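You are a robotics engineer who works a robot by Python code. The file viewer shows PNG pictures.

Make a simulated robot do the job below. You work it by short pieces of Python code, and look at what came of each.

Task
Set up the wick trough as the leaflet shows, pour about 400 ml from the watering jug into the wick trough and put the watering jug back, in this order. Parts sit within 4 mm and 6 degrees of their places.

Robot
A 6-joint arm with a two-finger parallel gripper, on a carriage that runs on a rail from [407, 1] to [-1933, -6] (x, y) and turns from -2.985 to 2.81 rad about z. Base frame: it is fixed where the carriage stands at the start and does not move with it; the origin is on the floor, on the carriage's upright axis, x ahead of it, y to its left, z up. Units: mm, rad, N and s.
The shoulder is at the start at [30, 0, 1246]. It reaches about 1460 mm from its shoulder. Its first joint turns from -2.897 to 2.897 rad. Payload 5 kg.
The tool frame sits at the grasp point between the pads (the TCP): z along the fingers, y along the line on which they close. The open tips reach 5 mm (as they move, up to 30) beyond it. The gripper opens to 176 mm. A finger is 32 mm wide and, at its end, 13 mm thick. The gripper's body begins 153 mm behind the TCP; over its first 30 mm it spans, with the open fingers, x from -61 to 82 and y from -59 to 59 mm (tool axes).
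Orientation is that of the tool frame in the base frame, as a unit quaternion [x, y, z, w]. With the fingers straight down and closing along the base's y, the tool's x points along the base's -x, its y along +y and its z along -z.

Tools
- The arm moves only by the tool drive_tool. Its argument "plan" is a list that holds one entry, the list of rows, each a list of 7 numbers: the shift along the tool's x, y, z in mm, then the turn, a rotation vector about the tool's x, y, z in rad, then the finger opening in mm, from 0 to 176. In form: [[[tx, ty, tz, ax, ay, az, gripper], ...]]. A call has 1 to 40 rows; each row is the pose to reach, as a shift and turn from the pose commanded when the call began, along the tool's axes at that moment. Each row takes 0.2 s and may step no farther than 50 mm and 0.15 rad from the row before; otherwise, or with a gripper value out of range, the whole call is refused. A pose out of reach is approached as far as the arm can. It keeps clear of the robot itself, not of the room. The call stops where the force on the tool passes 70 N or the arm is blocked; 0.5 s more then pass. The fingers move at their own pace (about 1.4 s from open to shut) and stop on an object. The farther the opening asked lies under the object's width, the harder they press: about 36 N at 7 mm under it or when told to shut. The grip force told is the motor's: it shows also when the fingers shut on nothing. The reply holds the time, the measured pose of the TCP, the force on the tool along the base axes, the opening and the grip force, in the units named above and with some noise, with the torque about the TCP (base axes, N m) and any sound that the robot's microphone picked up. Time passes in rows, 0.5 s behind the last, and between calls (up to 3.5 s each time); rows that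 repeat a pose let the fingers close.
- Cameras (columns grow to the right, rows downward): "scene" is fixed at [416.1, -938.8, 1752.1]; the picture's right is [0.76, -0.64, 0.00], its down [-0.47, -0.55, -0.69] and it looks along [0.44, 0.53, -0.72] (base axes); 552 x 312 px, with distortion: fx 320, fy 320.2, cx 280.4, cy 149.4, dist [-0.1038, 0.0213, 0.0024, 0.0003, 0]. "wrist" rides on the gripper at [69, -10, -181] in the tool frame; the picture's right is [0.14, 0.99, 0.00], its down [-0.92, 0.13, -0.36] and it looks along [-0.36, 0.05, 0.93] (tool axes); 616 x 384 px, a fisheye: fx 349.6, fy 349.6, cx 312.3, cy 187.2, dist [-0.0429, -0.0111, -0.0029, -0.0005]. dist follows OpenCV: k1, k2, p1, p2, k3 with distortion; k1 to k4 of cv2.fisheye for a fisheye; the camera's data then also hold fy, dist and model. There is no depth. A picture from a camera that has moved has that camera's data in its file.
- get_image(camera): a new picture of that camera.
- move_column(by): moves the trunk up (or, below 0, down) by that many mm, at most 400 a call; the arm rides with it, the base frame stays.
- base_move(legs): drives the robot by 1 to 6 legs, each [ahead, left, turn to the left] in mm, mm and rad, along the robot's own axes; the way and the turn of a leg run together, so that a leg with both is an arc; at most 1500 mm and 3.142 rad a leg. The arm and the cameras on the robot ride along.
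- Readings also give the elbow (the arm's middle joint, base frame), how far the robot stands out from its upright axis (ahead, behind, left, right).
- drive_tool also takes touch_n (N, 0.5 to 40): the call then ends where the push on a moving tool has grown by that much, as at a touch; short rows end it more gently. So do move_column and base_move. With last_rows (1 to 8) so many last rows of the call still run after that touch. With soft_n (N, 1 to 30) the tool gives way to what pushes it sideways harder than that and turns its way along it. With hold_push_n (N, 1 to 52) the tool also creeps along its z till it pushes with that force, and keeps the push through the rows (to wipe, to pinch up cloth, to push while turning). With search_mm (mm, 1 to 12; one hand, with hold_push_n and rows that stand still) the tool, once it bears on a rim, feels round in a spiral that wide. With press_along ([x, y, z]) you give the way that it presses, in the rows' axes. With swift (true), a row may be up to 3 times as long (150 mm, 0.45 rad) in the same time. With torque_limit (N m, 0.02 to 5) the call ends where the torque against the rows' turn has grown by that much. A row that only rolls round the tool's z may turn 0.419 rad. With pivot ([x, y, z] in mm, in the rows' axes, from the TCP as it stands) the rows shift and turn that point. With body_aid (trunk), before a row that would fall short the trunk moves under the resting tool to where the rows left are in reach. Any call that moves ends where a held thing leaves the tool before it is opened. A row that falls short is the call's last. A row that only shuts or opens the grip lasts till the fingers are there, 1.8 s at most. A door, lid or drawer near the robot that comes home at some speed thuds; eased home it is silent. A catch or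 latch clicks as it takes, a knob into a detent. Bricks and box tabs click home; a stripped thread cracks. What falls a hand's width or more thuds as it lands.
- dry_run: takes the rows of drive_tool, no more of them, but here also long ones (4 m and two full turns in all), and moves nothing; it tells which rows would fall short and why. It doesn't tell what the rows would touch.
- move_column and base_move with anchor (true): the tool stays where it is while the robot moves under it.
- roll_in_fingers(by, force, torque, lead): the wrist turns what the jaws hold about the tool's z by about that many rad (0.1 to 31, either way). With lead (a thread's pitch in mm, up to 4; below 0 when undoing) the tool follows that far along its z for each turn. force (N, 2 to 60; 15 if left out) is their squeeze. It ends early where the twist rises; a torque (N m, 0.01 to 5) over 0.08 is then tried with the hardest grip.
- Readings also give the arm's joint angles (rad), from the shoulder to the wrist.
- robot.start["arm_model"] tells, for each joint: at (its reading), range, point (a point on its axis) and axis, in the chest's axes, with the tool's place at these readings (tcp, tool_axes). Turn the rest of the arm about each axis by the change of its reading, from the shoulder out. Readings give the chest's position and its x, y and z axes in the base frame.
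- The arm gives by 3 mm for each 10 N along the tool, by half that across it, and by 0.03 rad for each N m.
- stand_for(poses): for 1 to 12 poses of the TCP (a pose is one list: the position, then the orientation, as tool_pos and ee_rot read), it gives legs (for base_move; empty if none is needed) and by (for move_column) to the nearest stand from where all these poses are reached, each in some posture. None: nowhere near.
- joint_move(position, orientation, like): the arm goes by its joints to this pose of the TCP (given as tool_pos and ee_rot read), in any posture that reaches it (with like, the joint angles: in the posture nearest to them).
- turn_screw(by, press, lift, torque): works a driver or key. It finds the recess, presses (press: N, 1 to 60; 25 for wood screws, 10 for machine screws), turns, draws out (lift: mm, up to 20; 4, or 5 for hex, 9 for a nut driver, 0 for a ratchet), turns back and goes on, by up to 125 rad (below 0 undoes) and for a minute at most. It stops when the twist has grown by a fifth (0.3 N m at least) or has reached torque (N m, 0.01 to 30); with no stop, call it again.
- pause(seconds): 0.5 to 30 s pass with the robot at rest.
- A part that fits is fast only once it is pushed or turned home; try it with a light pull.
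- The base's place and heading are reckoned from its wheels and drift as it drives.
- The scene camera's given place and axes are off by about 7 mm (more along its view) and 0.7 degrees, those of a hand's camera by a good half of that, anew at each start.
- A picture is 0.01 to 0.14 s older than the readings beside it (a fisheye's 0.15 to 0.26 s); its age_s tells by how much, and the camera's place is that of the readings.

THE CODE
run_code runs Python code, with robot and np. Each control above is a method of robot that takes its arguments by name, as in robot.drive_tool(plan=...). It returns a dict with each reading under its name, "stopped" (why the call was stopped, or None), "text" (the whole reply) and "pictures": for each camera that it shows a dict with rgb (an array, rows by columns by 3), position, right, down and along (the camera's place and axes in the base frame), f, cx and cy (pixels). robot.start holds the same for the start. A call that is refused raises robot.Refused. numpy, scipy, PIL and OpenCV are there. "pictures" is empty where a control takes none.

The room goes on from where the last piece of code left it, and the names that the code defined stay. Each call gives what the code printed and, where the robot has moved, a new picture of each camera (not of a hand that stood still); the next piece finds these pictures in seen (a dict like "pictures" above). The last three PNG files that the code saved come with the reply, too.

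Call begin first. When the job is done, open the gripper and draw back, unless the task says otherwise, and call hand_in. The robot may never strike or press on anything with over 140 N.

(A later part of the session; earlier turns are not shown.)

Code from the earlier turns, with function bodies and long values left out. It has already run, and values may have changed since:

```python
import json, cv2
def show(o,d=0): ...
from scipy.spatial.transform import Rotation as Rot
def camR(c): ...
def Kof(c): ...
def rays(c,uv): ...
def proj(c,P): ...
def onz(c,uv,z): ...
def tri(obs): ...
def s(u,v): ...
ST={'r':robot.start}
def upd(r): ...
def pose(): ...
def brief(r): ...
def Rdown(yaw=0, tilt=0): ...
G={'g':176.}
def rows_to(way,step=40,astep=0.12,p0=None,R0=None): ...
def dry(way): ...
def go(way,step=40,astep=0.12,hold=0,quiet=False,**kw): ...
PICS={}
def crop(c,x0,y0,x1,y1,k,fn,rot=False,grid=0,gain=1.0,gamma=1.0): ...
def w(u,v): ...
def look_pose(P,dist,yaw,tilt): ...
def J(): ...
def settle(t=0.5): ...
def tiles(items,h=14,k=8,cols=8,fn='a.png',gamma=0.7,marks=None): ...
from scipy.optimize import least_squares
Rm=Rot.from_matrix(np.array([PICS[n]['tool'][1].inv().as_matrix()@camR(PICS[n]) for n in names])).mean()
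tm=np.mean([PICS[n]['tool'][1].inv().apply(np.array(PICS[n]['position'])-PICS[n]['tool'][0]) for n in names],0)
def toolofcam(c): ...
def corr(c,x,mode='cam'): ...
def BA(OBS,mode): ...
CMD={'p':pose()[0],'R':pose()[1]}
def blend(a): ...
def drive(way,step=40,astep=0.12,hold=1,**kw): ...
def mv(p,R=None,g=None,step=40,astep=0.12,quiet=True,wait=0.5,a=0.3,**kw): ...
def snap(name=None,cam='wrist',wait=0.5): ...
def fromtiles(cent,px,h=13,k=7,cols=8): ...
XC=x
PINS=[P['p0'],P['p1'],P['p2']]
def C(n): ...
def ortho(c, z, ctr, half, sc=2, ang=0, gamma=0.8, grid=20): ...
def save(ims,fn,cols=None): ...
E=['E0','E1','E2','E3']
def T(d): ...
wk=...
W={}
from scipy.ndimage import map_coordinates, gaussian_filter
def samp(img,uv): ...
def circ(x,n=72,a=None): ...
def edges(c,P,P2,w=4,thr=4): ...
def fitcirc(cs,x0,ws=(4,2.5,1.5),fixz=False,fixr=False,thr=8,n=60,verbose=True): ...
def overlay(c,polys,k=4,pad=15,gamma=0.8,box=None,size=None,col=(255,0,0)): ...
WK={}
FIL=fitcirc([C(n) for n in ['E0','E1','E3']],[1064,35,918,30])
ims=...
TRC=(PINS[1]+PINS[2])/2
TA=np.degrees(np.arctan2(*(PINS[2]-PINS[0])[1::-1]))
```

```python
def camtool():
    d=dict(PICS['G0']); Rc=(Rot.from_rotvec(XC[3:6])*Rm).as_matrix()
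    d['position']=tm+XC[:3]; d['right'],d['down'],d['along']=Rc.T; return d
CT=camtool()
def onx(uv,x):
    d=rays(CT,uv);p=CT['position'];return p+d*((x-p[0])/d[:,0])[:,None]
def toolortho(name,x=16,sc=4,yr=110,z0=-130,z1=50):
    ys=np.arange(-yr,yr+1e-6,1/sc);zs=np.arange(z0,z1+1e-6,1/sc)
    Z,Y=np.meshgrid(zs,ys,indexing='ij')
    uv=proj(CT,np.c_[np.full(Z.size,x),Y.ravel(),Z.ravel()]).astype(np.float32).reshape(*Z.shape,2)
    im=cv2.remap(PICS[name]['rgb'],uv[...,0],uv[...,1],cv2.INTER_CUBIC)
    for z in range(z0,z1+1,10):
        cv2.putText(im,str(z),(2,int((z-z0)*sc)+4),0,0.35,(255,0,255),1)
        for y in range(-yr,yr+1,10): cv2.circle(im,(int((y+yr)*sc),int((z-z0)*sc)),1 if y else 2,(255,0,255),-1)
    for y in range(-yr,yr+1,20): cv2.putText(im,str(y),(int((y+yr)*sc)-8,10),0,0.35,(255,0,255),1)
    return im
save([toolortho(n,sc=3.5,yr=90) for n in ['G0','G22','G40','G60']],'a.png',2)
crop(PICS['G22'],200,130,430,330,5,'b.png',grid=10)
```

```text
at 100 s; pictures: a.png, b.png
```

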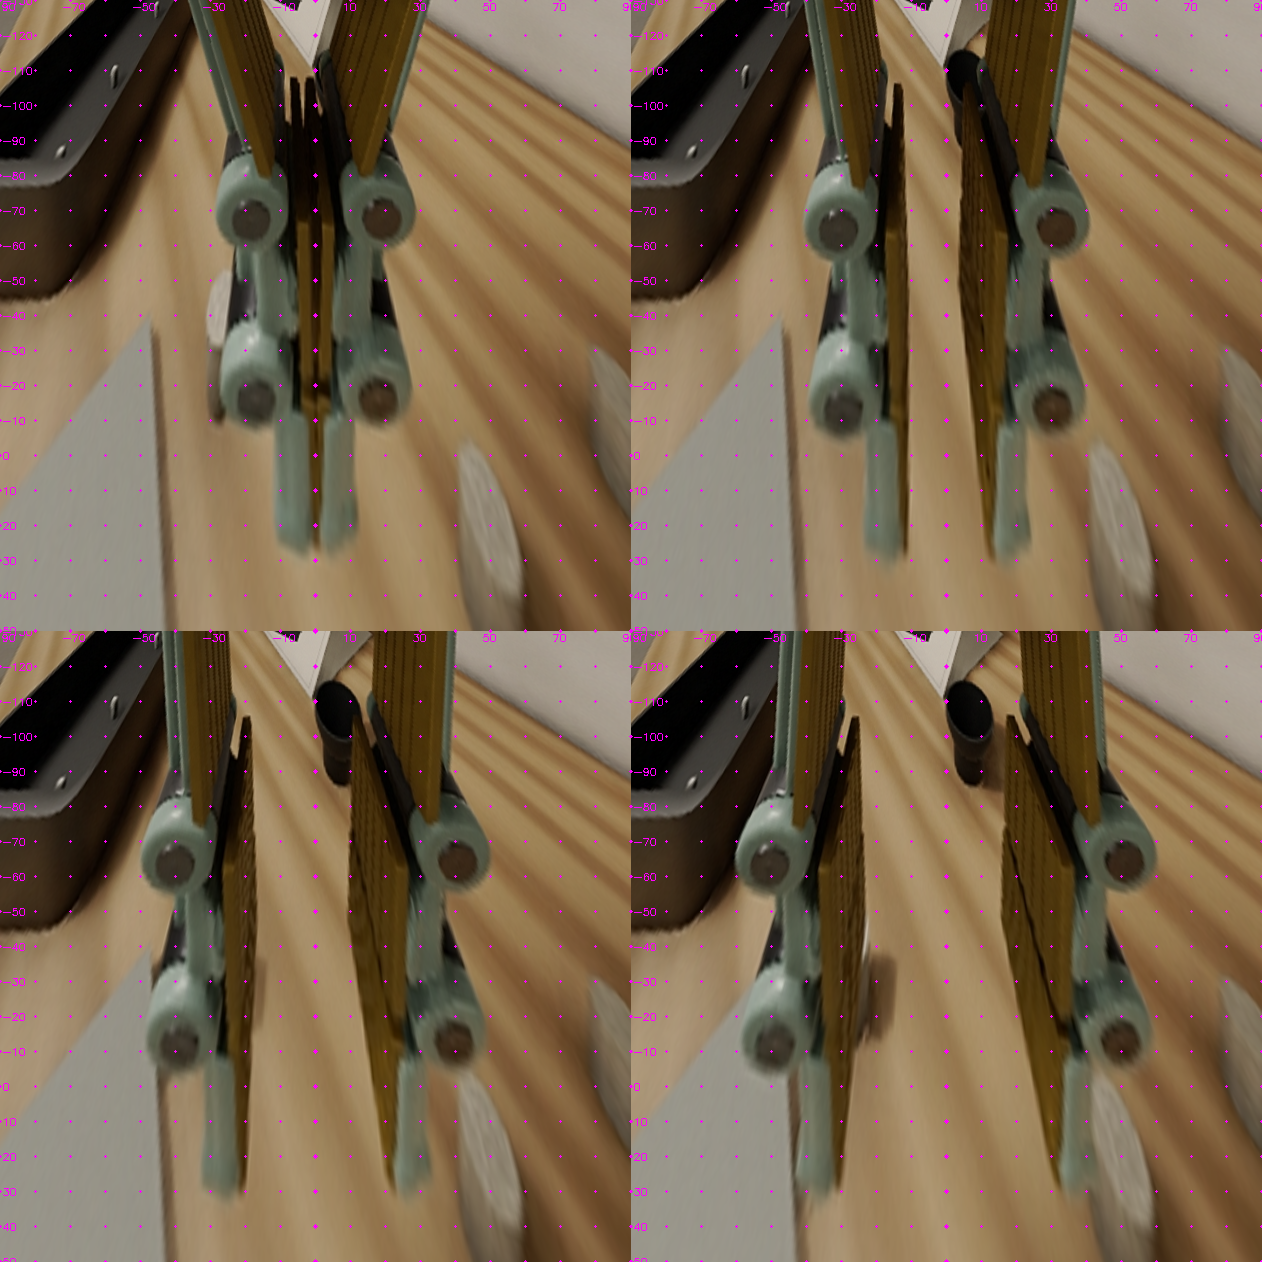

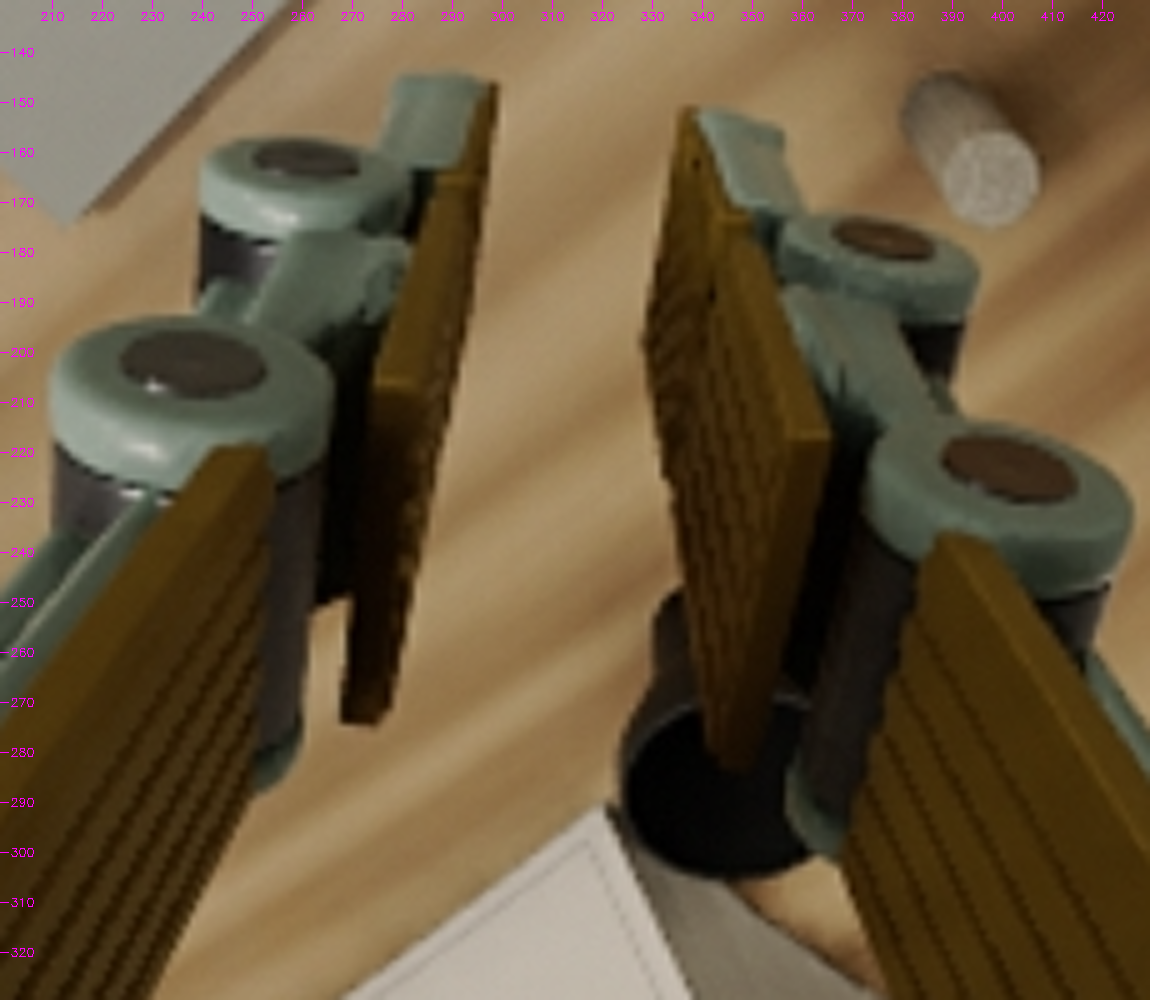

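```python
def meas():
    c=robot.get_image(camera='wrist')['pictures']['wrist']; c['tool']=pose()
    p1,R1=toolofcam(c);p2,R2=c['tool']
    return (p1+p2)/2,Rot.concatenate([R1,R2]).mean(),c
def mvp(p,R=None,g=None,tol=0.9,tola=0.35,it=3,step=40,astep=0.12,verbose=True,**kw):
    if R is None: R=CMD['R']
    p=np.array(p,float)
    for i in range(it):
        r=mv(p,R,g,step=step,astep=astep,wait=0,**kw)
        if r['stopped']: return r
        settle(0.5); pm,Rmm,c=meas()
        e=pm-p; ea=np.degrees((Rmm*R.inv()).as_rotvec())
        a=0.85 if np.linalg.norm(e)>2 else 0.6
        CMD['p']=p+a*e; CMD['R']=R*Rot.from_rotvec(0.5*(R.inv()*Rmm).as_rotvec())
        if np.linalg.norm(e)<tol and np.linalg.norm(ea)<tola: break
    if verbose: print('  mvp',p,'err',e,np.round(ea,2).tolist(),'its',i+1)
    return r
RW=Rdown(TA)
mvp((*WK['wA'][:2],975),RW,44)
c=C(snap('wA1'))
x=fitcirc([c],WK['wA'],fixz=True)
save([overlay(c,[circ(WK['wA'],24)],box=(220,60,420,260),k=4)],'a.png')
```

```text
mvp [901.2  42.3 975. ] err [ 0.9 -0.  -0.1] [-0.03, -0.01, 0.09] its 3
circle [902.6  41.7 904.   10.8] med res 0.19 n 57
at 105 s; pictures: scene, wrist, a.png
```

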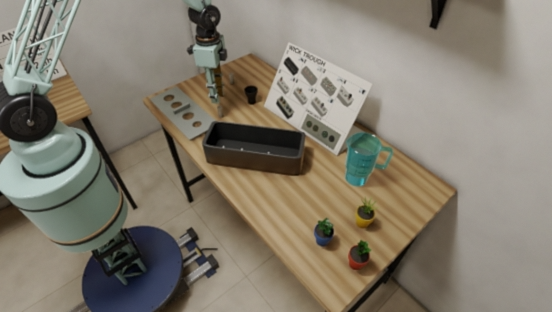

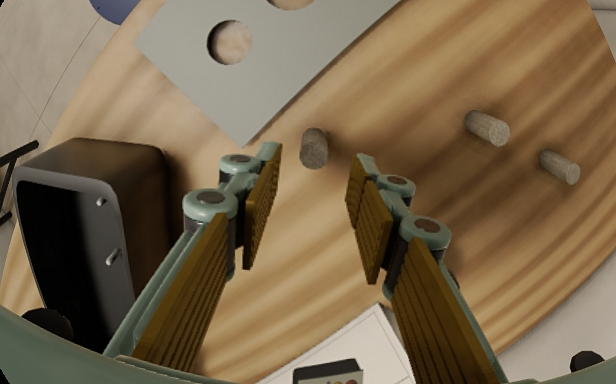

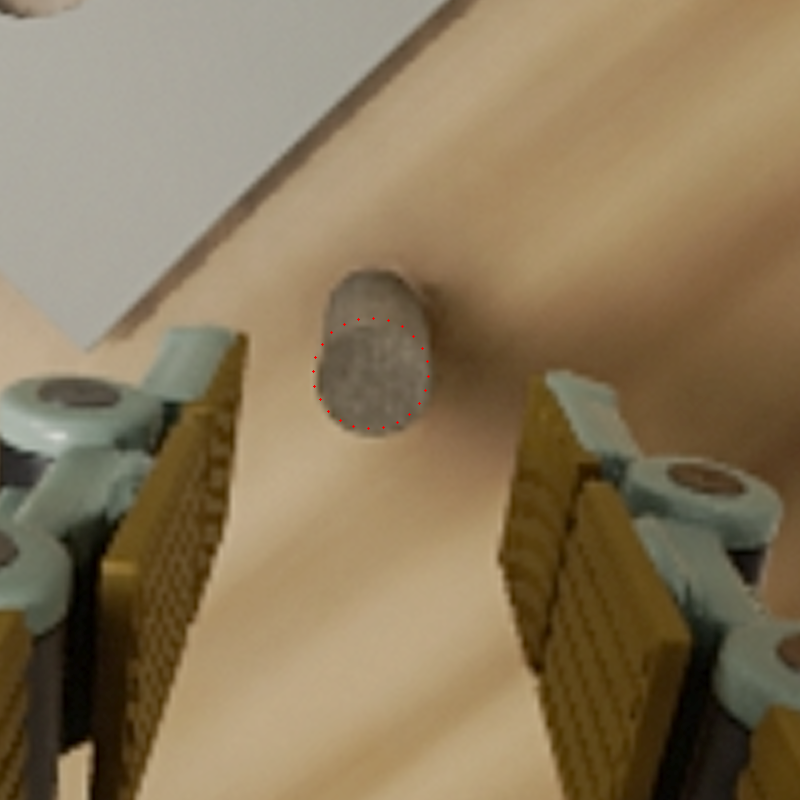

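```python
def grip(g,n=1,quiet=False):
    r=upd(robot.drive_tool(plan=[[[0,0,0,0,0,0,float(g)]]*n])); G['g']=g
    r2=settle(0.5)
    if not quiet: brief(r2)
    return r2
def ingrip(c,x0,**kw):
    ct=dict(CT); ct['rgb']=c['rgb']
    return fitcirc([ct],x0,**kw),ct
wA=np.array([902.1,41.9])
r=mv((*wA,906),RW,44,step=20,touch_n=6,quiet=False)
c=snap('wA2'); x,ct=ingrip(c,[0,0,2,10.9],fixr=True)
grip(16)
c=snap('wA3'); x,ct=ingrip(c,[0,0,2,10.9],fixr=True)
mv((*wA,1040),RW,16,step=25,quiet=False)
c=snap('wA4'); x,ct=ingrip(c,[0,0,2,10.9],fixr=True)
save([overlay(ct,[circ(x,24),circ([x[0],x[1],x[2]+53,x[3]],24)],box=(260,100,380,240),k=7)],'a.png')
```

```text
t 108.0 pos [900.1, 43.9, 906.4] q [0.431, 0.902, -0.001, 0.0] F [0.3, 0.4, -0.4] T [-0.01, 0.03, -0.01] open 43.9 g 0.0 stop None
   > joints allow a turn about the tool's z of: [2.094, -4.014]
  at [900.1  44.  906.7] err [-2.   2.1  0.7] [-0.1  0.  -0.5] J [-0.068, 0.749, 0.0, 2.189, -0.005, 0.204, 0.967]
circle [-3.6  0.9 17.  10.9] med res 0.12 n 12
t 110.3 pos [900.1, 44.0, 906.7] q [0.431, 0.902, 0.0, 0.001] F [0.1, -1.0, -0.5] T [-0.01, 0.0, -0.01] open 15.6 g 0.1 stop None
   > mean force: [-0.06, -0.52, 0.16]
circle [ 4.3  0.6 -7.8 10.9] med res 0.44 n 31
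t 112.6 pos [902.8, 44.1, 1036.8] q [0.427, 0.904, 0.0, -0.002] F [0.1, -0.2, -0.7] T [0.02, 0.05, 0.02] open 15.6 g 0.2 stop None
   > joints allow a turn about the tool's z of: [2.094, -3.84]
  at [ 902.7   44.2 1036.8] err [ 0.6  2.3 -3.2] [0.1 0.2 0. ] J [-0.063, 0.548, 0.0, 2.152, 0.009, 0.443, 0.939]
circle [ 4.3  0.6 -7.9 10.9] med res 0.37 n 28
at 114 s; pictures: scene, wrist, a.png
```

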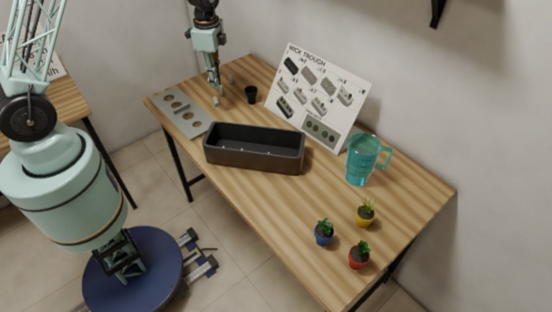

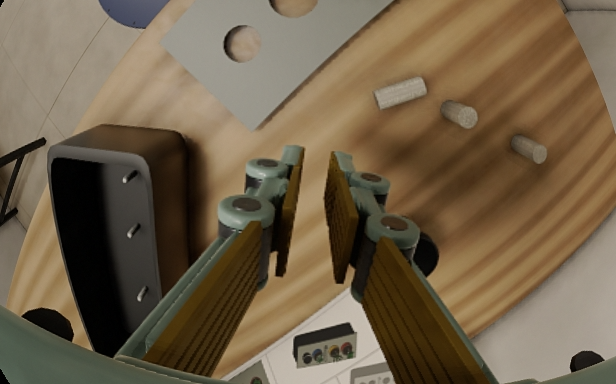

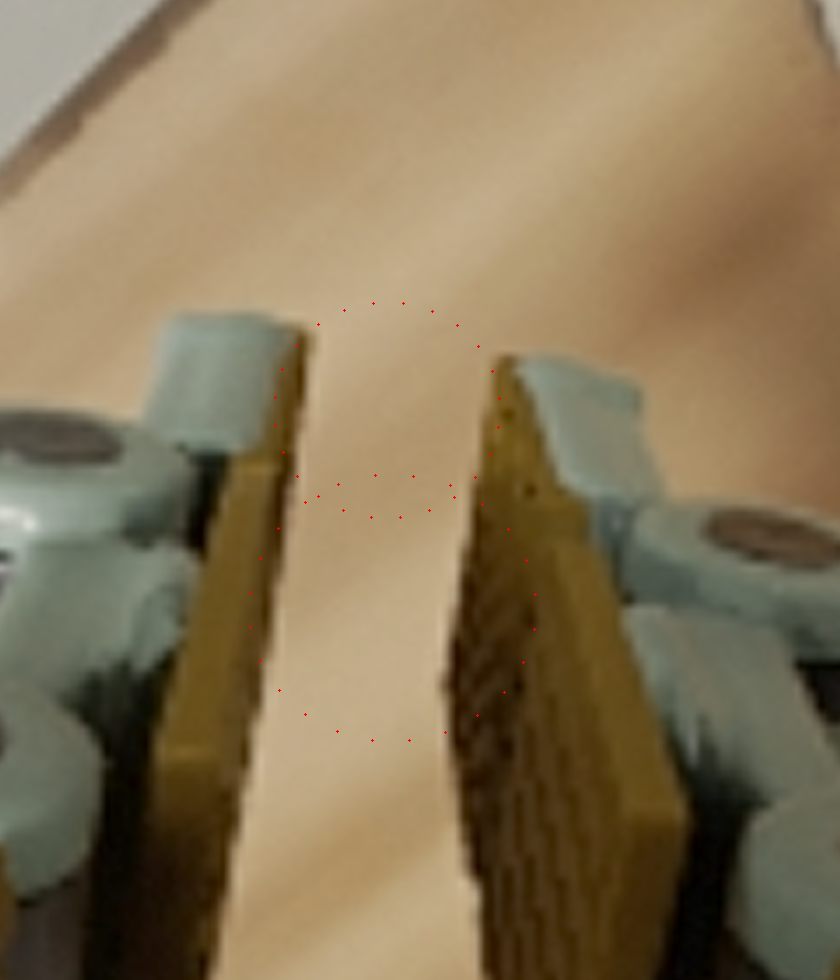

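```python
c=snap('wA5')
save([PICS[n]['rgb'] for n in ['wA1','wA2','wA3','wA5']],'a.png',2)
print(r['text'])
for n in ['wA1','wA2','wA3']: print(PICS[n]['tool'][0],PICS[n]['position'],PICS[n]['age_s'])
```

```text
clock: 108.0
tool_pos: [900.1, 43.9, 906.4]
ee_rot: [0.431, 0.902, -0.001, 0.0]
contact_force: [0.3, 0.4, -0.4]
ft_torque: [-0.01, 0.03, -0.01]
opening: 43.9
grip_force: 0.0
joint angles: [-0.068, 0.749, 0.0, 2.189, -0.005, 0.204, 0.965]
elbow: [760.0, 31.8, 1690.3]
joints allow a turn about the tool's z of: [2.094, -4.014]
trunk travel left (down, up): [-213.0, 137.0]
robot x, y, heading: [257.9, -1.7, 0.007]
stands out: [714.0, 2421.0, 354.0, 247.0]
chest position: [257.4, 0.9, 1245.4]
chest axes: [[1.0, 0.0037, -0.0002], [-0.0037, 1.0, 0.0001], [0.0002, -0.0001, 1.0]]
[902.2  43.6 974.7] [ 850.2   88.7 1156.2] 0.201
[900.1  44.  906.7] [ 849.1   90.8 1086.7] 0.211
[900.1  44.  906.7] [ 849.1   90.8 1086.6] 0.206
at 114 s; pictures: scene, wrist, a.png
```

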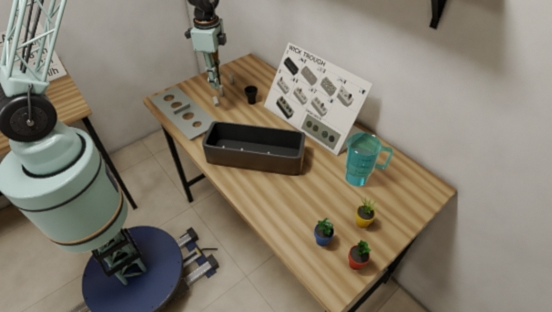

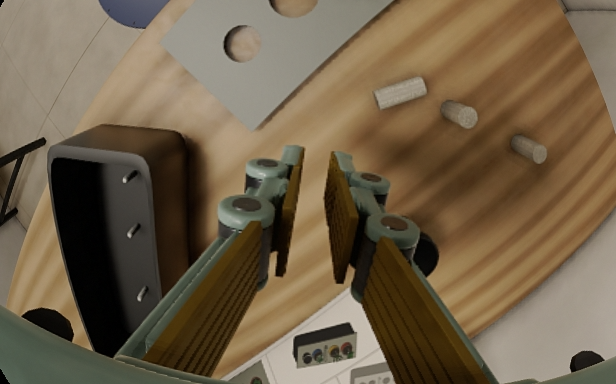

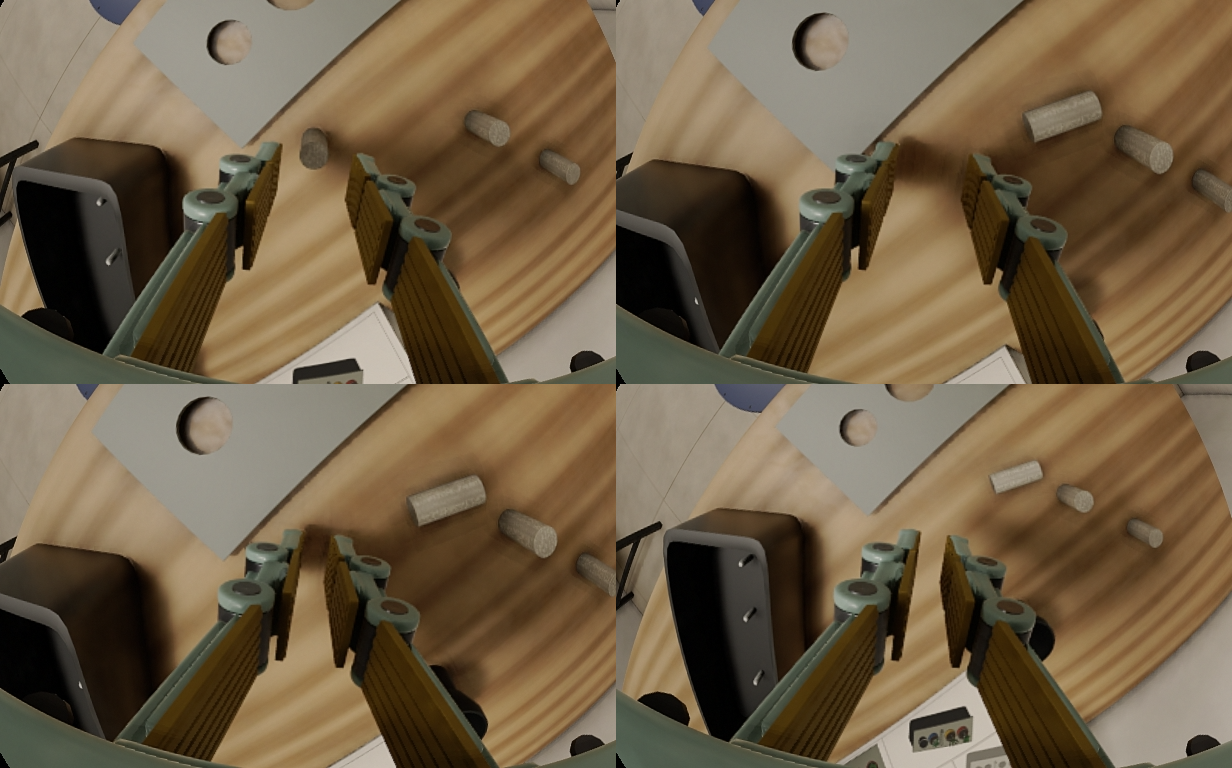

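```python
for L in (35,45,55,69):
    mvp((*wA,975),RW,44,it=2,verbose=False); t0=ST['r']['clock']
    r=drive([((*wA,975-L),RW,44)],step=20,hold=0,touch_n=6)
    print(L,round(r['clock']-t0,1),np.array(r['tool_pos'])-[*wA,975-L],r['joint angles'],r['opening'],list(r['pictures']))
    if 'wrist' in r['pictures']: PICS['t%d'%L]=r['pictures']['wrist']
    settle(); snap('u%d'%L); print('   ',pose()[0]-[*wA,975-L])
mvp((*wA,1000),RW,44,it=1)
ims=[]
for L in (35,45,55,69):
    if 't%d'%L in PICS:
        a=cv2.cvtColor(PICS['t%d'%L]['rgb'],cv2.COLOR_RGB2GRAY);b=cv2.cvtColor(PICS['u%d'%L]['rgb'],cv2.COLOR_RGB2GRAY)
        ims.append(np.dstack([a,b,b]))
if ims: save(ims,'a.png',2)
```

```text
35 1.9 [-1.4 -0.2  3.3] [-0.065, 0.689, 0.0, 2.189, -0.007, 0.262, 0.956] 43.9 []
    [-1.1 -0.3  3.3]
45 2.3 [ 0.4 -2.4 -3.1] [-0.061, 0.716, 0.0, 2.185, -0.007, 0.241, 0.958] 43.9 []
    [ 0.5 -2.5 -3. ]
55 2.5 [3.2 0.9 1.6] [-0.066, 0.728, 0.0, 2.18, -0.007, 0.236, 0.963] 43.9 []
    [2.3 1.  1.3]
69 3.2 [-3.2 -0.2 -1.3] [-0.065, 0.75, 0.0, 2.192, -0.009, 0.201, 0.963] 43.9 []
    [-3.1 -0.1 -0.8]
  mvp [ 902.1   41.9 1000. ] err [-1.7 -2.1  0.3] [0.34, 0.22, 0.16] its 1
at 140 s; pictures: scene, wrist
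```

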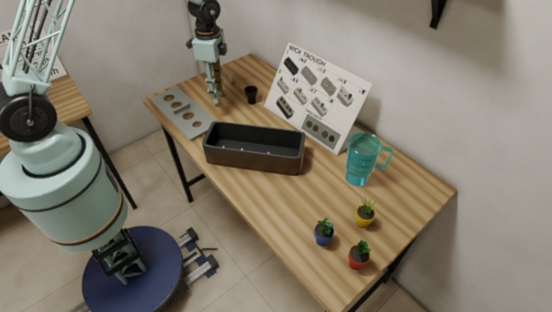

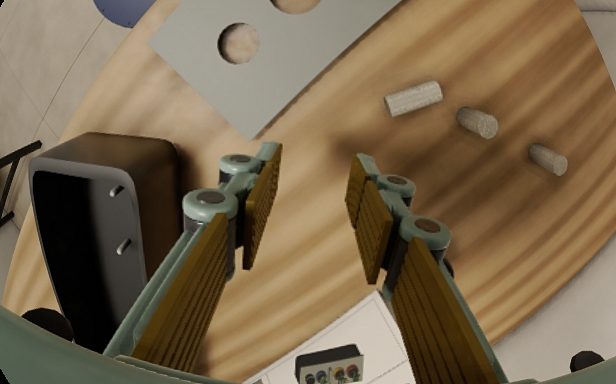

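```python
def rel(d,n=1,hold=1,**kw):
    rows=[[*(np.array(d,float)*(i+1)/n).tolist(),0,0,0,float(G['g'])] for i in range(n)]
    r=upd(robot.drive_tool(plan=[rows+[rows[-1]]*hold],**kw)); settle(0.5); return r
p0,R0,_=meas()
def rep(tag):
    p,R,_=meas(); print(tag,R0.inv().apply(p-p0),np.round(np.degrees((R0.inv()*R).as_rotvec()),2).tolist(),ST['r']['joint angles'])
for i in range(3):
    rel([0,0,-60],2); rep('up')
    rel([0,0,60],2); rep('dn')
for i in range(4): rel([1,0,0]); rep('x+1')
for i in range(4): rel([-1,0,0]); rep('x-1')
for i in range(3): rel([0,1,0]); rep('y+1')
for i in range(3): rel([0,-1,0]); rep('y-1')
for i in range(3): rel([0,0,-5]); rep('z-5')
for i in range(3): rel([0,0,5]); rep('z+5')
for i in range(2): rel([0,0,0]); rep('0')
```

```text
up [  1.8  -0.6 -60.7] [-0.02, 0.03, 0.02] [-0.059, 0.511, 0.0, 2.152, 0.014, 0.482, 0.932]
dn [0.7 1.3 1.3] [0.01, 0.01, -0.06] [-0.059, 0.602, 0.0, 2.175, 0.017, 0.368, 0.927]
up [  0.5   0.8 -58.6] [0.0, 0.02, 0.03] [-0.059, 0.517, 0.0, 2.149, 0.014, 0.48, 0.932]
dn [2.7 0.9 3.5] [-0.02, -0.0, -0.01] [-0.063, 0.604, 0.0, 2.176, 0.017, 0.363, 0.93]
up [  2.3   2.9 -53.6] [0.05, 0.03, 0.04] [-0.063, 0.522, 0.0, 2.149, 0.014, 0.473, 0.934]
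dn [0.9 3.2 4.3] [0.01, 0.03, -0.04] [-0.063, 0.609, 0.0, 2.169, 0.017, 0.365, 0.93]
x+1 [1.7 3.5 4.1] [-0.03, 0.03, 0.01] [-0.063, 0.609, 0.0, 2.171, 0.017, 0.363, 0.93]
x+1 [2.6 3.8 3.8] [-0.03, 0.02, 0.0] [-0.065, 0.607, 0.0, 2.173, 0.017, 0.365, 0.932]
x+1 [3.7 3.2 3.5] [0.04, 0.04, -0.02] [-0.066, 0.606, 0.0, 2.175, 0.017, 0.363, 0.934]
x+1 [4.3 3.2 2.7] [0.06, 0.0, -0.02] [-0.066, 0.604, 0.0, 2.176, 0.017, 0.363, 0.935]
x-1 [3.9 2.4 2.9] [-0.02, 0.06, 0.05] [-0.065, 0.604, 0.0, 2.176, 0.017, 0.363, 0.932]
x-1 [2.8 2.3 2.6] [0.03, 0.01, 0.01] [-0.063, 0.606, 0.0, 2.175, 0.017, 0.365, 0.932]
x-1 [1.  2.1 2.3] [0.02, 0.08, 0.03] [-0.061, 0.604, 0.0, 2.173, 0.017, 0.367, 0.929]
x-1 [0.9 2.  2.3] [0.02, 0.08, 0.03] [-0.061, 0.604, 0.0, 2.173, 0.017, 0.367, 0.929]
y+1 [0.3 2.3 2.4] [-0.03, -0.02, 0.02] [-0.061, 0.606, 0.0, 2.171, 0.017, 0.368, 0.929]
y+1 [-0.2  4.7  1.3] [0.02, -0.01, 0.01] [-0.063, 0.604, 0.0, 2.168, 0.017, 0.372, 0.93]
y+1 [1.  6.5 2.9] [0.01, 0.05, 0.01] [-0.065, 0.607, 0.0, 2.166, 0.017, 0.372, 0.932]
y-1 [0.9 4.4 1.6] [-0.03, -0.03, 0.02] [-0.063, 0.606, 0.0, 2.168, 0.017, 0.37, 0.93]
y-1 [0.7 3.4 2.5] [-0.08, 0.06, 0.09] [-0.061, 0.606, 0.0, 2.169, 0.017, 0.368, 0.93]
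y-1 [1.8 3.3 3.2] [0.02, 0.03, -0.01] [-0.061, 0.604, 0.0, 2.173, 0.017, 0.367, 0.929]
z-5 [ 0.6  1.8 -3.1] [-0.06, 0.04, 0.04] [-0.061, 0.597, 0.0, 2.171, 0.017, 0.377, 0.929]
z-5 [ 0.4  2.  -8.3] [-0.03, 0.01, 0.0] [-0.061, 0.588, 0.0, 2.169, 0.017, 0.386, 0.929]
z-5 [  1.1   1.9 -13.5] [-0.06, 0.06, 0.11] [-0.061, 0.581, 0.0, 2.168, 0.016, 0.394, 0.93]
z+5 [ 1.2  2.3 -8.5] [-0.06, 0.08, 0.07] [-0.061, 0.588, 0.0, 2.171, 0.017, 0.386, 0.93]
z+5 [ 2.   1.9 -3.4] [-0.02, 0.06, 0.06] [-0.061, 0.597, 0.0, 2.173, 0.017, 0.375, 0.93]
z+5 [-0.8  2.7  1.7] [-0.08, 0.0, 0.07] [-0.059, 0.606, 0.0, 2.171, 0.017, 0.368, 0.927]
0 [-0.9  2.7  1.7] [-0.08, 0.0, 0.07] [-0.059, 0.606, 0.0, 2.171, 0.017, 0.368, 0.927]
0 [-0.8  2.7  1.7] [-0.08, 0.0, 0.07] [-0.059, 0.606, 0.0, 2.171, 0.017, 0.368, 0.927]
at 173 s; pictures: scene, wrist
```

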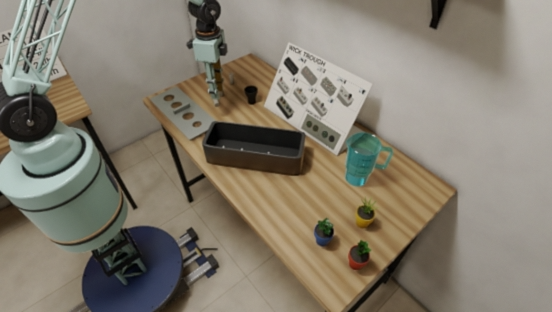

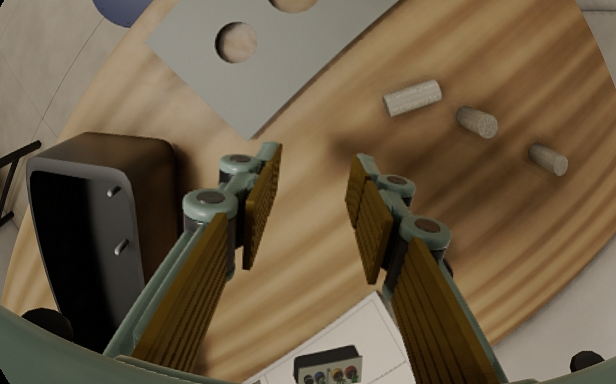

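```python
blend(1.0)
c=snap('wL0')
crop(PICS['wA2'],395,70,505,160,8,'a.png',grid=10)
print(onz(C('wA2'),[(411,127),(483,103)],862),onz(C('wL0'),[(387,104),(441,90)],862))
```

```text
[[924.9 110.1 862. ]
 [947.1 163.5 862. ]] [[926.3 112.9 862. ]
 [950.3 163.4 862. ]]
at 173 s; pictures: scene, wrist, a.png
```

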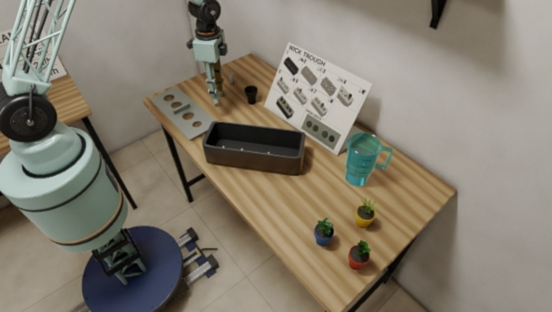

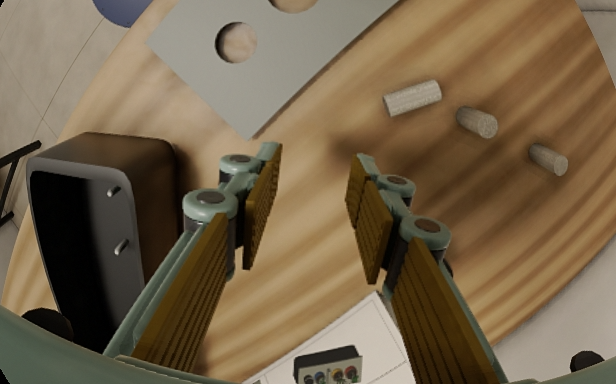

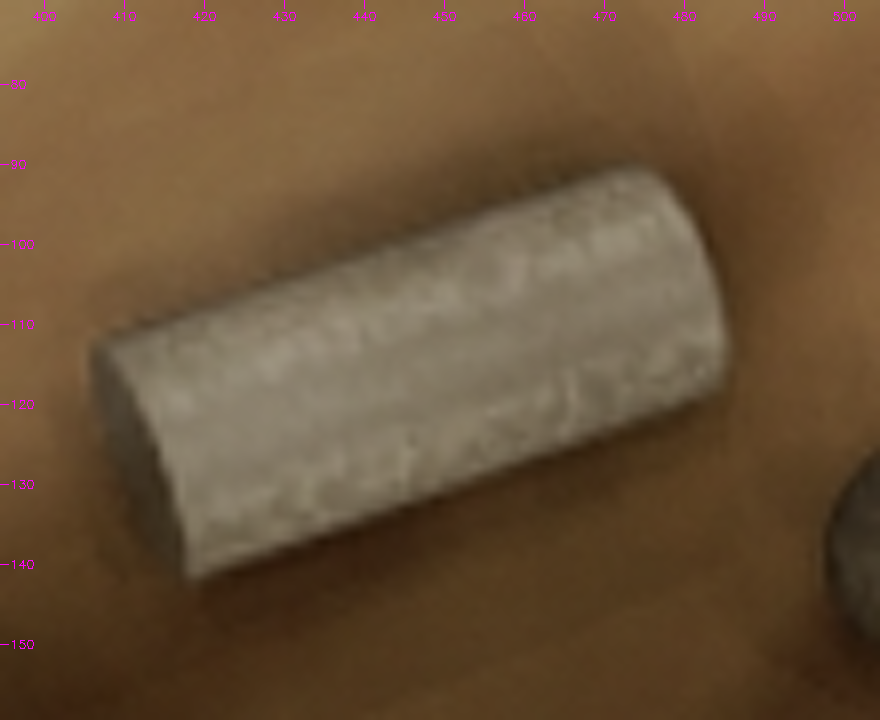

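```python
WL=np.array([937,137,862.])
mv((920,100,1050),Rdown(-80,0),100)
p,R=look_pose(WL,340,-114,30);print(p)
mv(p,R,100);J(); c=snap('wL1')
mv((930,130,1050),Rdown(-20,0),100)
p,R=look_pose(WL,340,66,20);print(p)
mv(p,R,100);J(); c=snap('wL2')
save([overlay(C(n),[WL[None]],pad=50,size=600) for n in ['wL1','wL2']],'a.png')
```

```text
at [ 917.2  101.6 1049.2] err [-2.8  1.6 -0.8] [-0.1 -0.2  0.1] J [-0.157, 0.548, 0.0, 2.105, -0.005, 0.487, 1.56]
[976.5 243.6 953.6]
J [-0.48, 0.925, 0.0, 1.604, -0.367, 1.068, 2.724] elbow [771.8, 255.5, 1599.1] chest [257.2, 1.0, 1245.4]
[904.6  46.5 971.9]
  at [904.3  48.8 973.7] err [-0.3  2.3  1.8] [-0.1  0.1 -0.2] J [0.103, 0.649, 0.0, 2.274, 1.274, 0.346, -2.487]
J [0.103, 0.649, 0.0, 2.274, 1.274, 0.346, -2.487] elbow [713.5, -40.8, 1734.3] chest [257.1, 1.0, 1245.4]
at 186 s; pictures: scene, wrist, a.png
```

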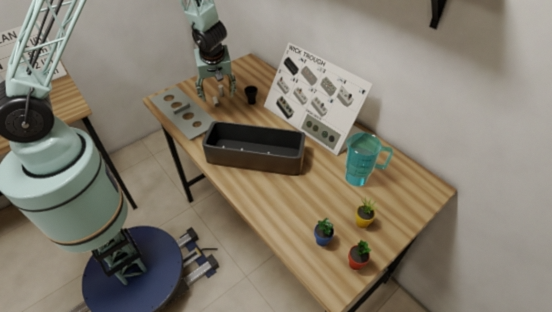

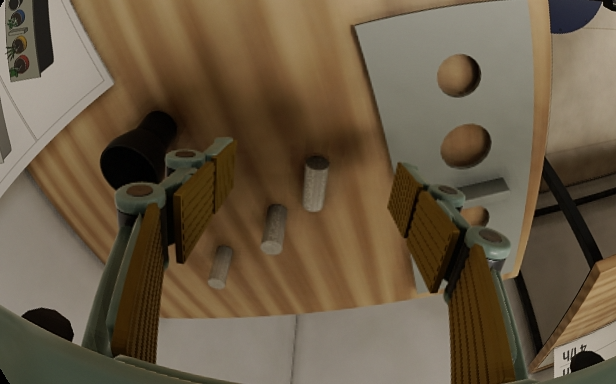

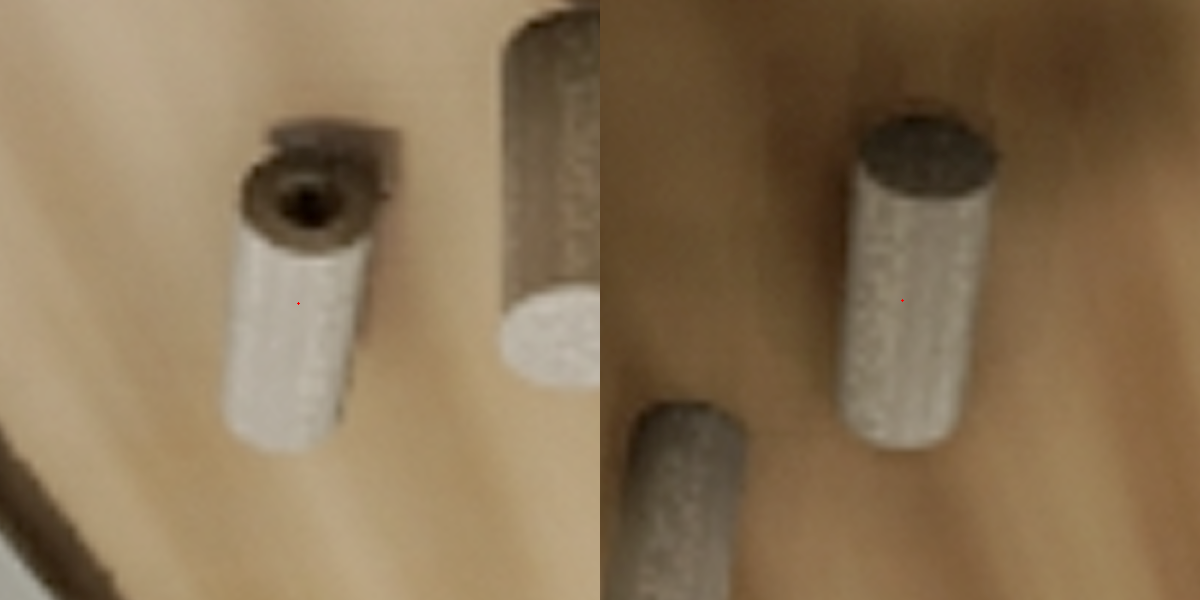

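```python
mv((930,110,1030),Rdown(40,0),80)
RB=Rdown(25)
mvp((*WK['wB'][:2],985),RB,80,it=2)
c=C(snap('wB1')); x=fitcirc([c],WK['wB'],fixz=True)
ims=[PICS['wB1']['rgb']]
wB=(x[:2]+WK['wB'][:2])/2
for z in (955,935,920):
    mv((*wB,z),RB,80,step=10,a=0.7,quiet=False); ims.append(snap('wB%d'%z)['rgb'])
save(ims,'a.png',2)
```

```text
mvp [988.4 169.9 985. ] err [ 0.5  0.5 -0.1] [-0.09, -0.3, 0.06] its 2
circle [989.2 170.3 904.2  10.9] med res 0.11 n 62
t 193.1 pos [987.1, 172.1, 954.6] q [-0.216, 0.976, 0.002, -0.002] F [0.1, -0.5, 0.6] T [0.03, -0.02, 0.02] open 80.4 g 0.1 stop None
   > joints allow a turn about the tool's z of: [3.142, -2.793]
  at [987.2 172.1 954.6] err [-1.6  2.  -0.4] [0.3 0.1 0.2] J [-0.234, 0.747, 0.0, 1.946, 0.012, 0.45, -0.211]
t 195.0 pos [985.8, 169.3, 935.0] q [-0.216, 0.976, -0.003, -0.001] F [-0.2, 0.4, -0.3] T [0.0, -0.04, -0.05] open 80.4 g 0.1 stop None
   > joints allow a turn about the tool's z of: [3.142, -2.793]
  at [985.9 169.3 934.7] err [-2.9 -0.8 -0.3] [-0.6 -0.   0.1] J [-0.237, 0.775, 0.0, 1.948, -0.017, 0.422, -0.182]
t 196.9 pos [988.1, 169.8, 920.1] q [-0.217, 0.976, 0.002, -0.001] F [-1.1, -0.1, 0.8] T [0.06, -0.03, 0.01] open 80.4 g 0.1 stop None
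   > joints allow a turn about the tool's z of: [3.142, -2.793]
  at [988.1 169.9 919.9] err [-0.7 -0.2 -0.1] [0.2 0.2 0.1] J [-0.232, 0.796, 0.0, 1.943, 0.014, 0.405, -0.213]
at 198 s; pictures: scene, wrist, a.png
```

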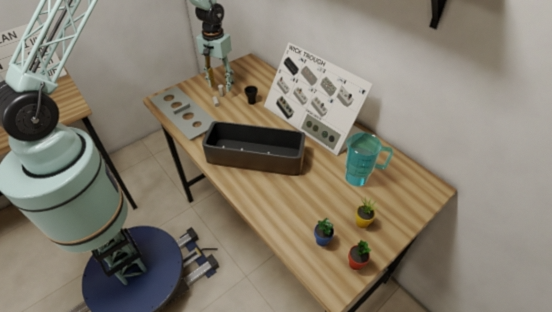

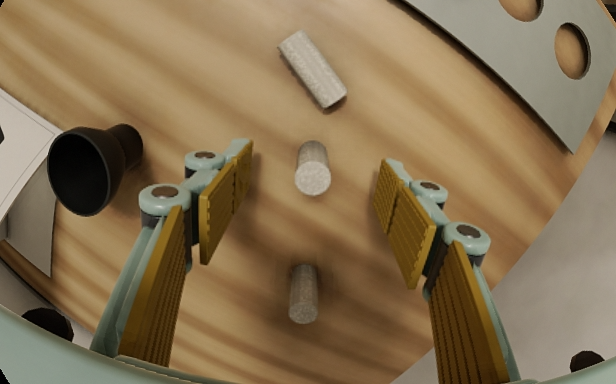

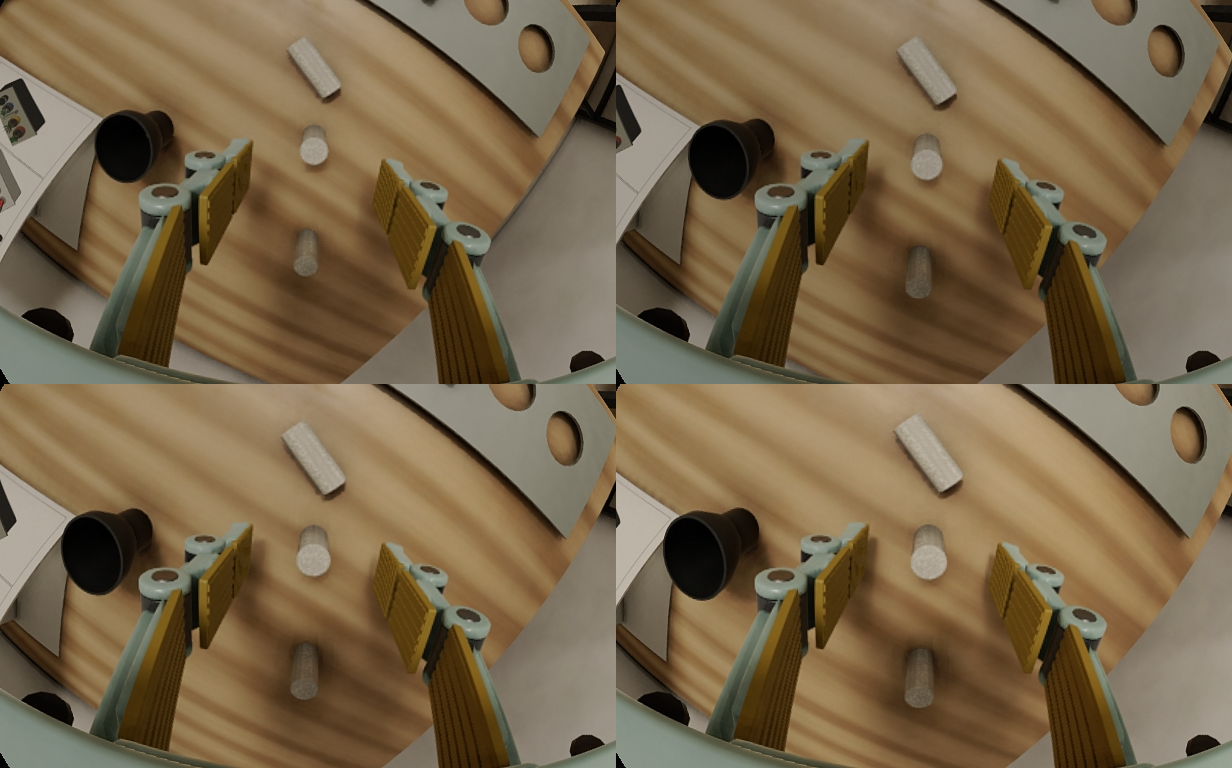

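```python
def blend(a,ar=None):
    if ar is None: ar=a if a>=1 else min(a,0.2)
    p,R=pose()
    CMD['p']=CMD['p']+a*(p-CMD['p']); CMD['R']=CMD['R']*Rot.from_rotvec(ar*(CMD['R'].inv()*R).as_rotvec())
def mvp(p,R=None,g=None,tol=0.9,tola=0.6,it=3,step=40,astep=0.12,verbose=True,**kw):
    if R is None: R=CMD['R']
    p=np.array(p,float)
    for i in range(it):
        r=mv(p,R,g,step=step,astep=astep,wait=0,**kw)
        if r['stopped']: return r
        settle(0.5); pm,Rmm,c=meas()
        e=pm-p; ea=np.degrees((Rmm*R.inv()).as_rotvec())
        a=0.85 if np.linalg.norm(e)>2 else 0.7
        CMD['p']=p+a*e; CMD['R']=R*Rot.from_rotvec((0.25 if np.linalg.norm(ea)<0.8 else 0.6)*(R.inv()*Rmm).as_rotvec())
        if np.linalg.norm(e)<tol and np.linalg.norm(ea)<tola: break
    if verbose: print('  mvp',p,'err',e,np.round(ea,2).tolist(),'its',i+1)
    return r
mvp((*wB,906),RB,80,step=8)
c=snap('wB2'); x,ct=ingrip(c,[0,0,2,10.9],fixr=True)
grip(32); grip(16)
c=snap('wB3'); x,ct=ingrip(c,[0,0,2,10.9],fixr=True)
save([overlay(ct,[circ(x,24),circ([x[0],x[1],x[2]+53,x[3]],24)],box=(260,100,380,240),k=6)],'a.png')
```

```text
mvp [988.8 170.1 906. ] err [ 0.2  0.6 -1.1] [-0.1, -0.19, -0.42] its 3
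circle [ 0.5  0.4  2.2 10.9] med res 0.1 n 62
t 203.2 pos [988.8, 169.9, 905.6] q [-0.213, 0.977, -0.001, 0.002] F [-0.4, -0.4, 0.4] T [0.02, -0.01, -0.05] open 32.0 g 0.0 stop None
   > mean force: [0.24, -0.01, -0.16]
t 204.9 pos [988.8, 169.9, 905.6] q [-0.213, 0.977, -0.001, 0.002] F [0.7, 0.3, -0.6] T [0.05, 0.0, 0.01] open 22.1 g 20.8 stop None
   > mean force: [-0.09, 0.22, 0.11]
circle [-0.3  0.2  2.8 10.9] med res 0.13 n 60
at 205 s; pictures: scene, wrist, a.png
```

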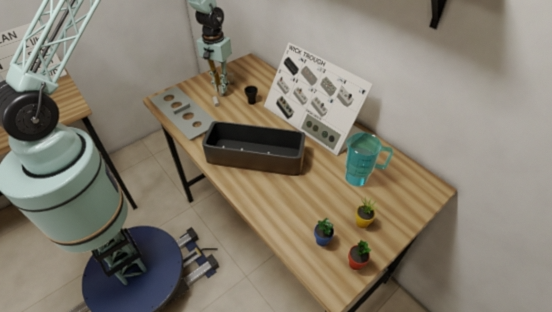

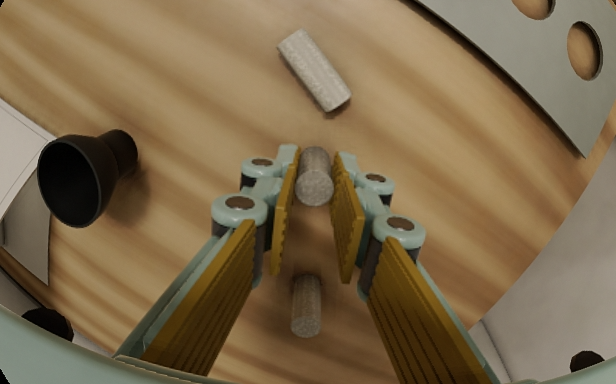

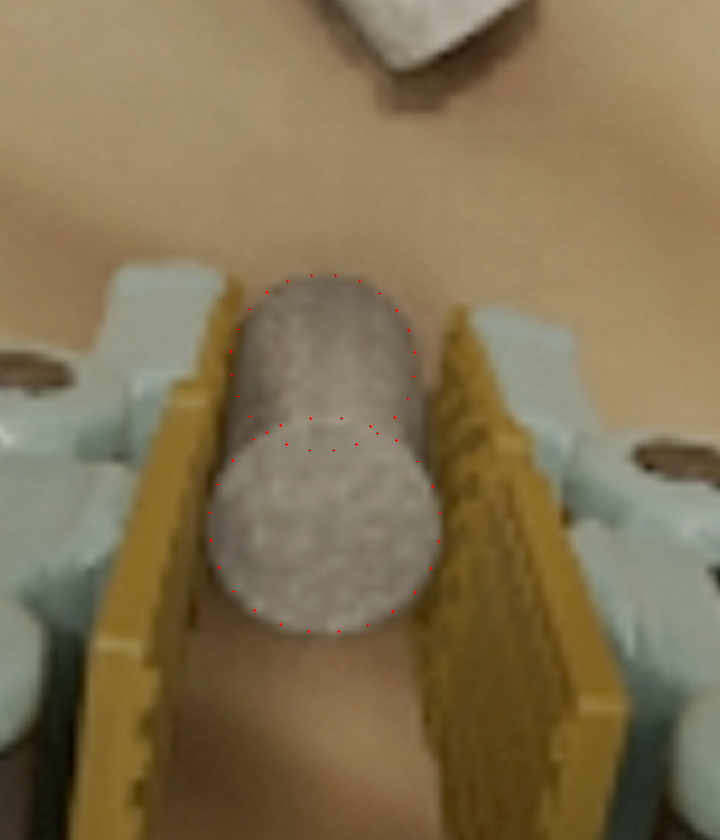

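```python
mv((*wB,960),RB,step=15); mv((*wB,1050),RB)
mv((*PINS[2][:2],1050),RW)
mvp((*PINS[2][:2],1020),RW,step=15)
c=snap('i1'); x,ct=ingrip(c,[0,0,2.8,10.9],fixr=True)
cc=C(c)
save([overlay(cc,[np.array(PINS),circ([*PINS[2],3.3],12)],box=(270,30,360,220),k=6)],'a.png')
```

```text
at [ 990.7  168.9 1047.8] err [ 1.9 -1.2 -2.2] [-0.   0.1  0.2] J [-0.232, 0.632, 0.0, 1.908, 0.0, 0.606, -0.201]
  at [ 903.7 -291.9 1052.3] err [-2.6 -3.3  2.3] [ 0.   0.  -0.2] J [0.449, 0.585, 0.0, 2.009, 0.0, 0.546, 0.443]
  mvp [ 906.3 -288.6 1020. ] err [-0.3 -0.8 -0.3] [0.03, -0.03, -0.25] its 3
circle [ 0.5 -0.3  0.1 10.9] med res 0.2 n 56
at 216 s; pictures: scene, wrist, a.png
```

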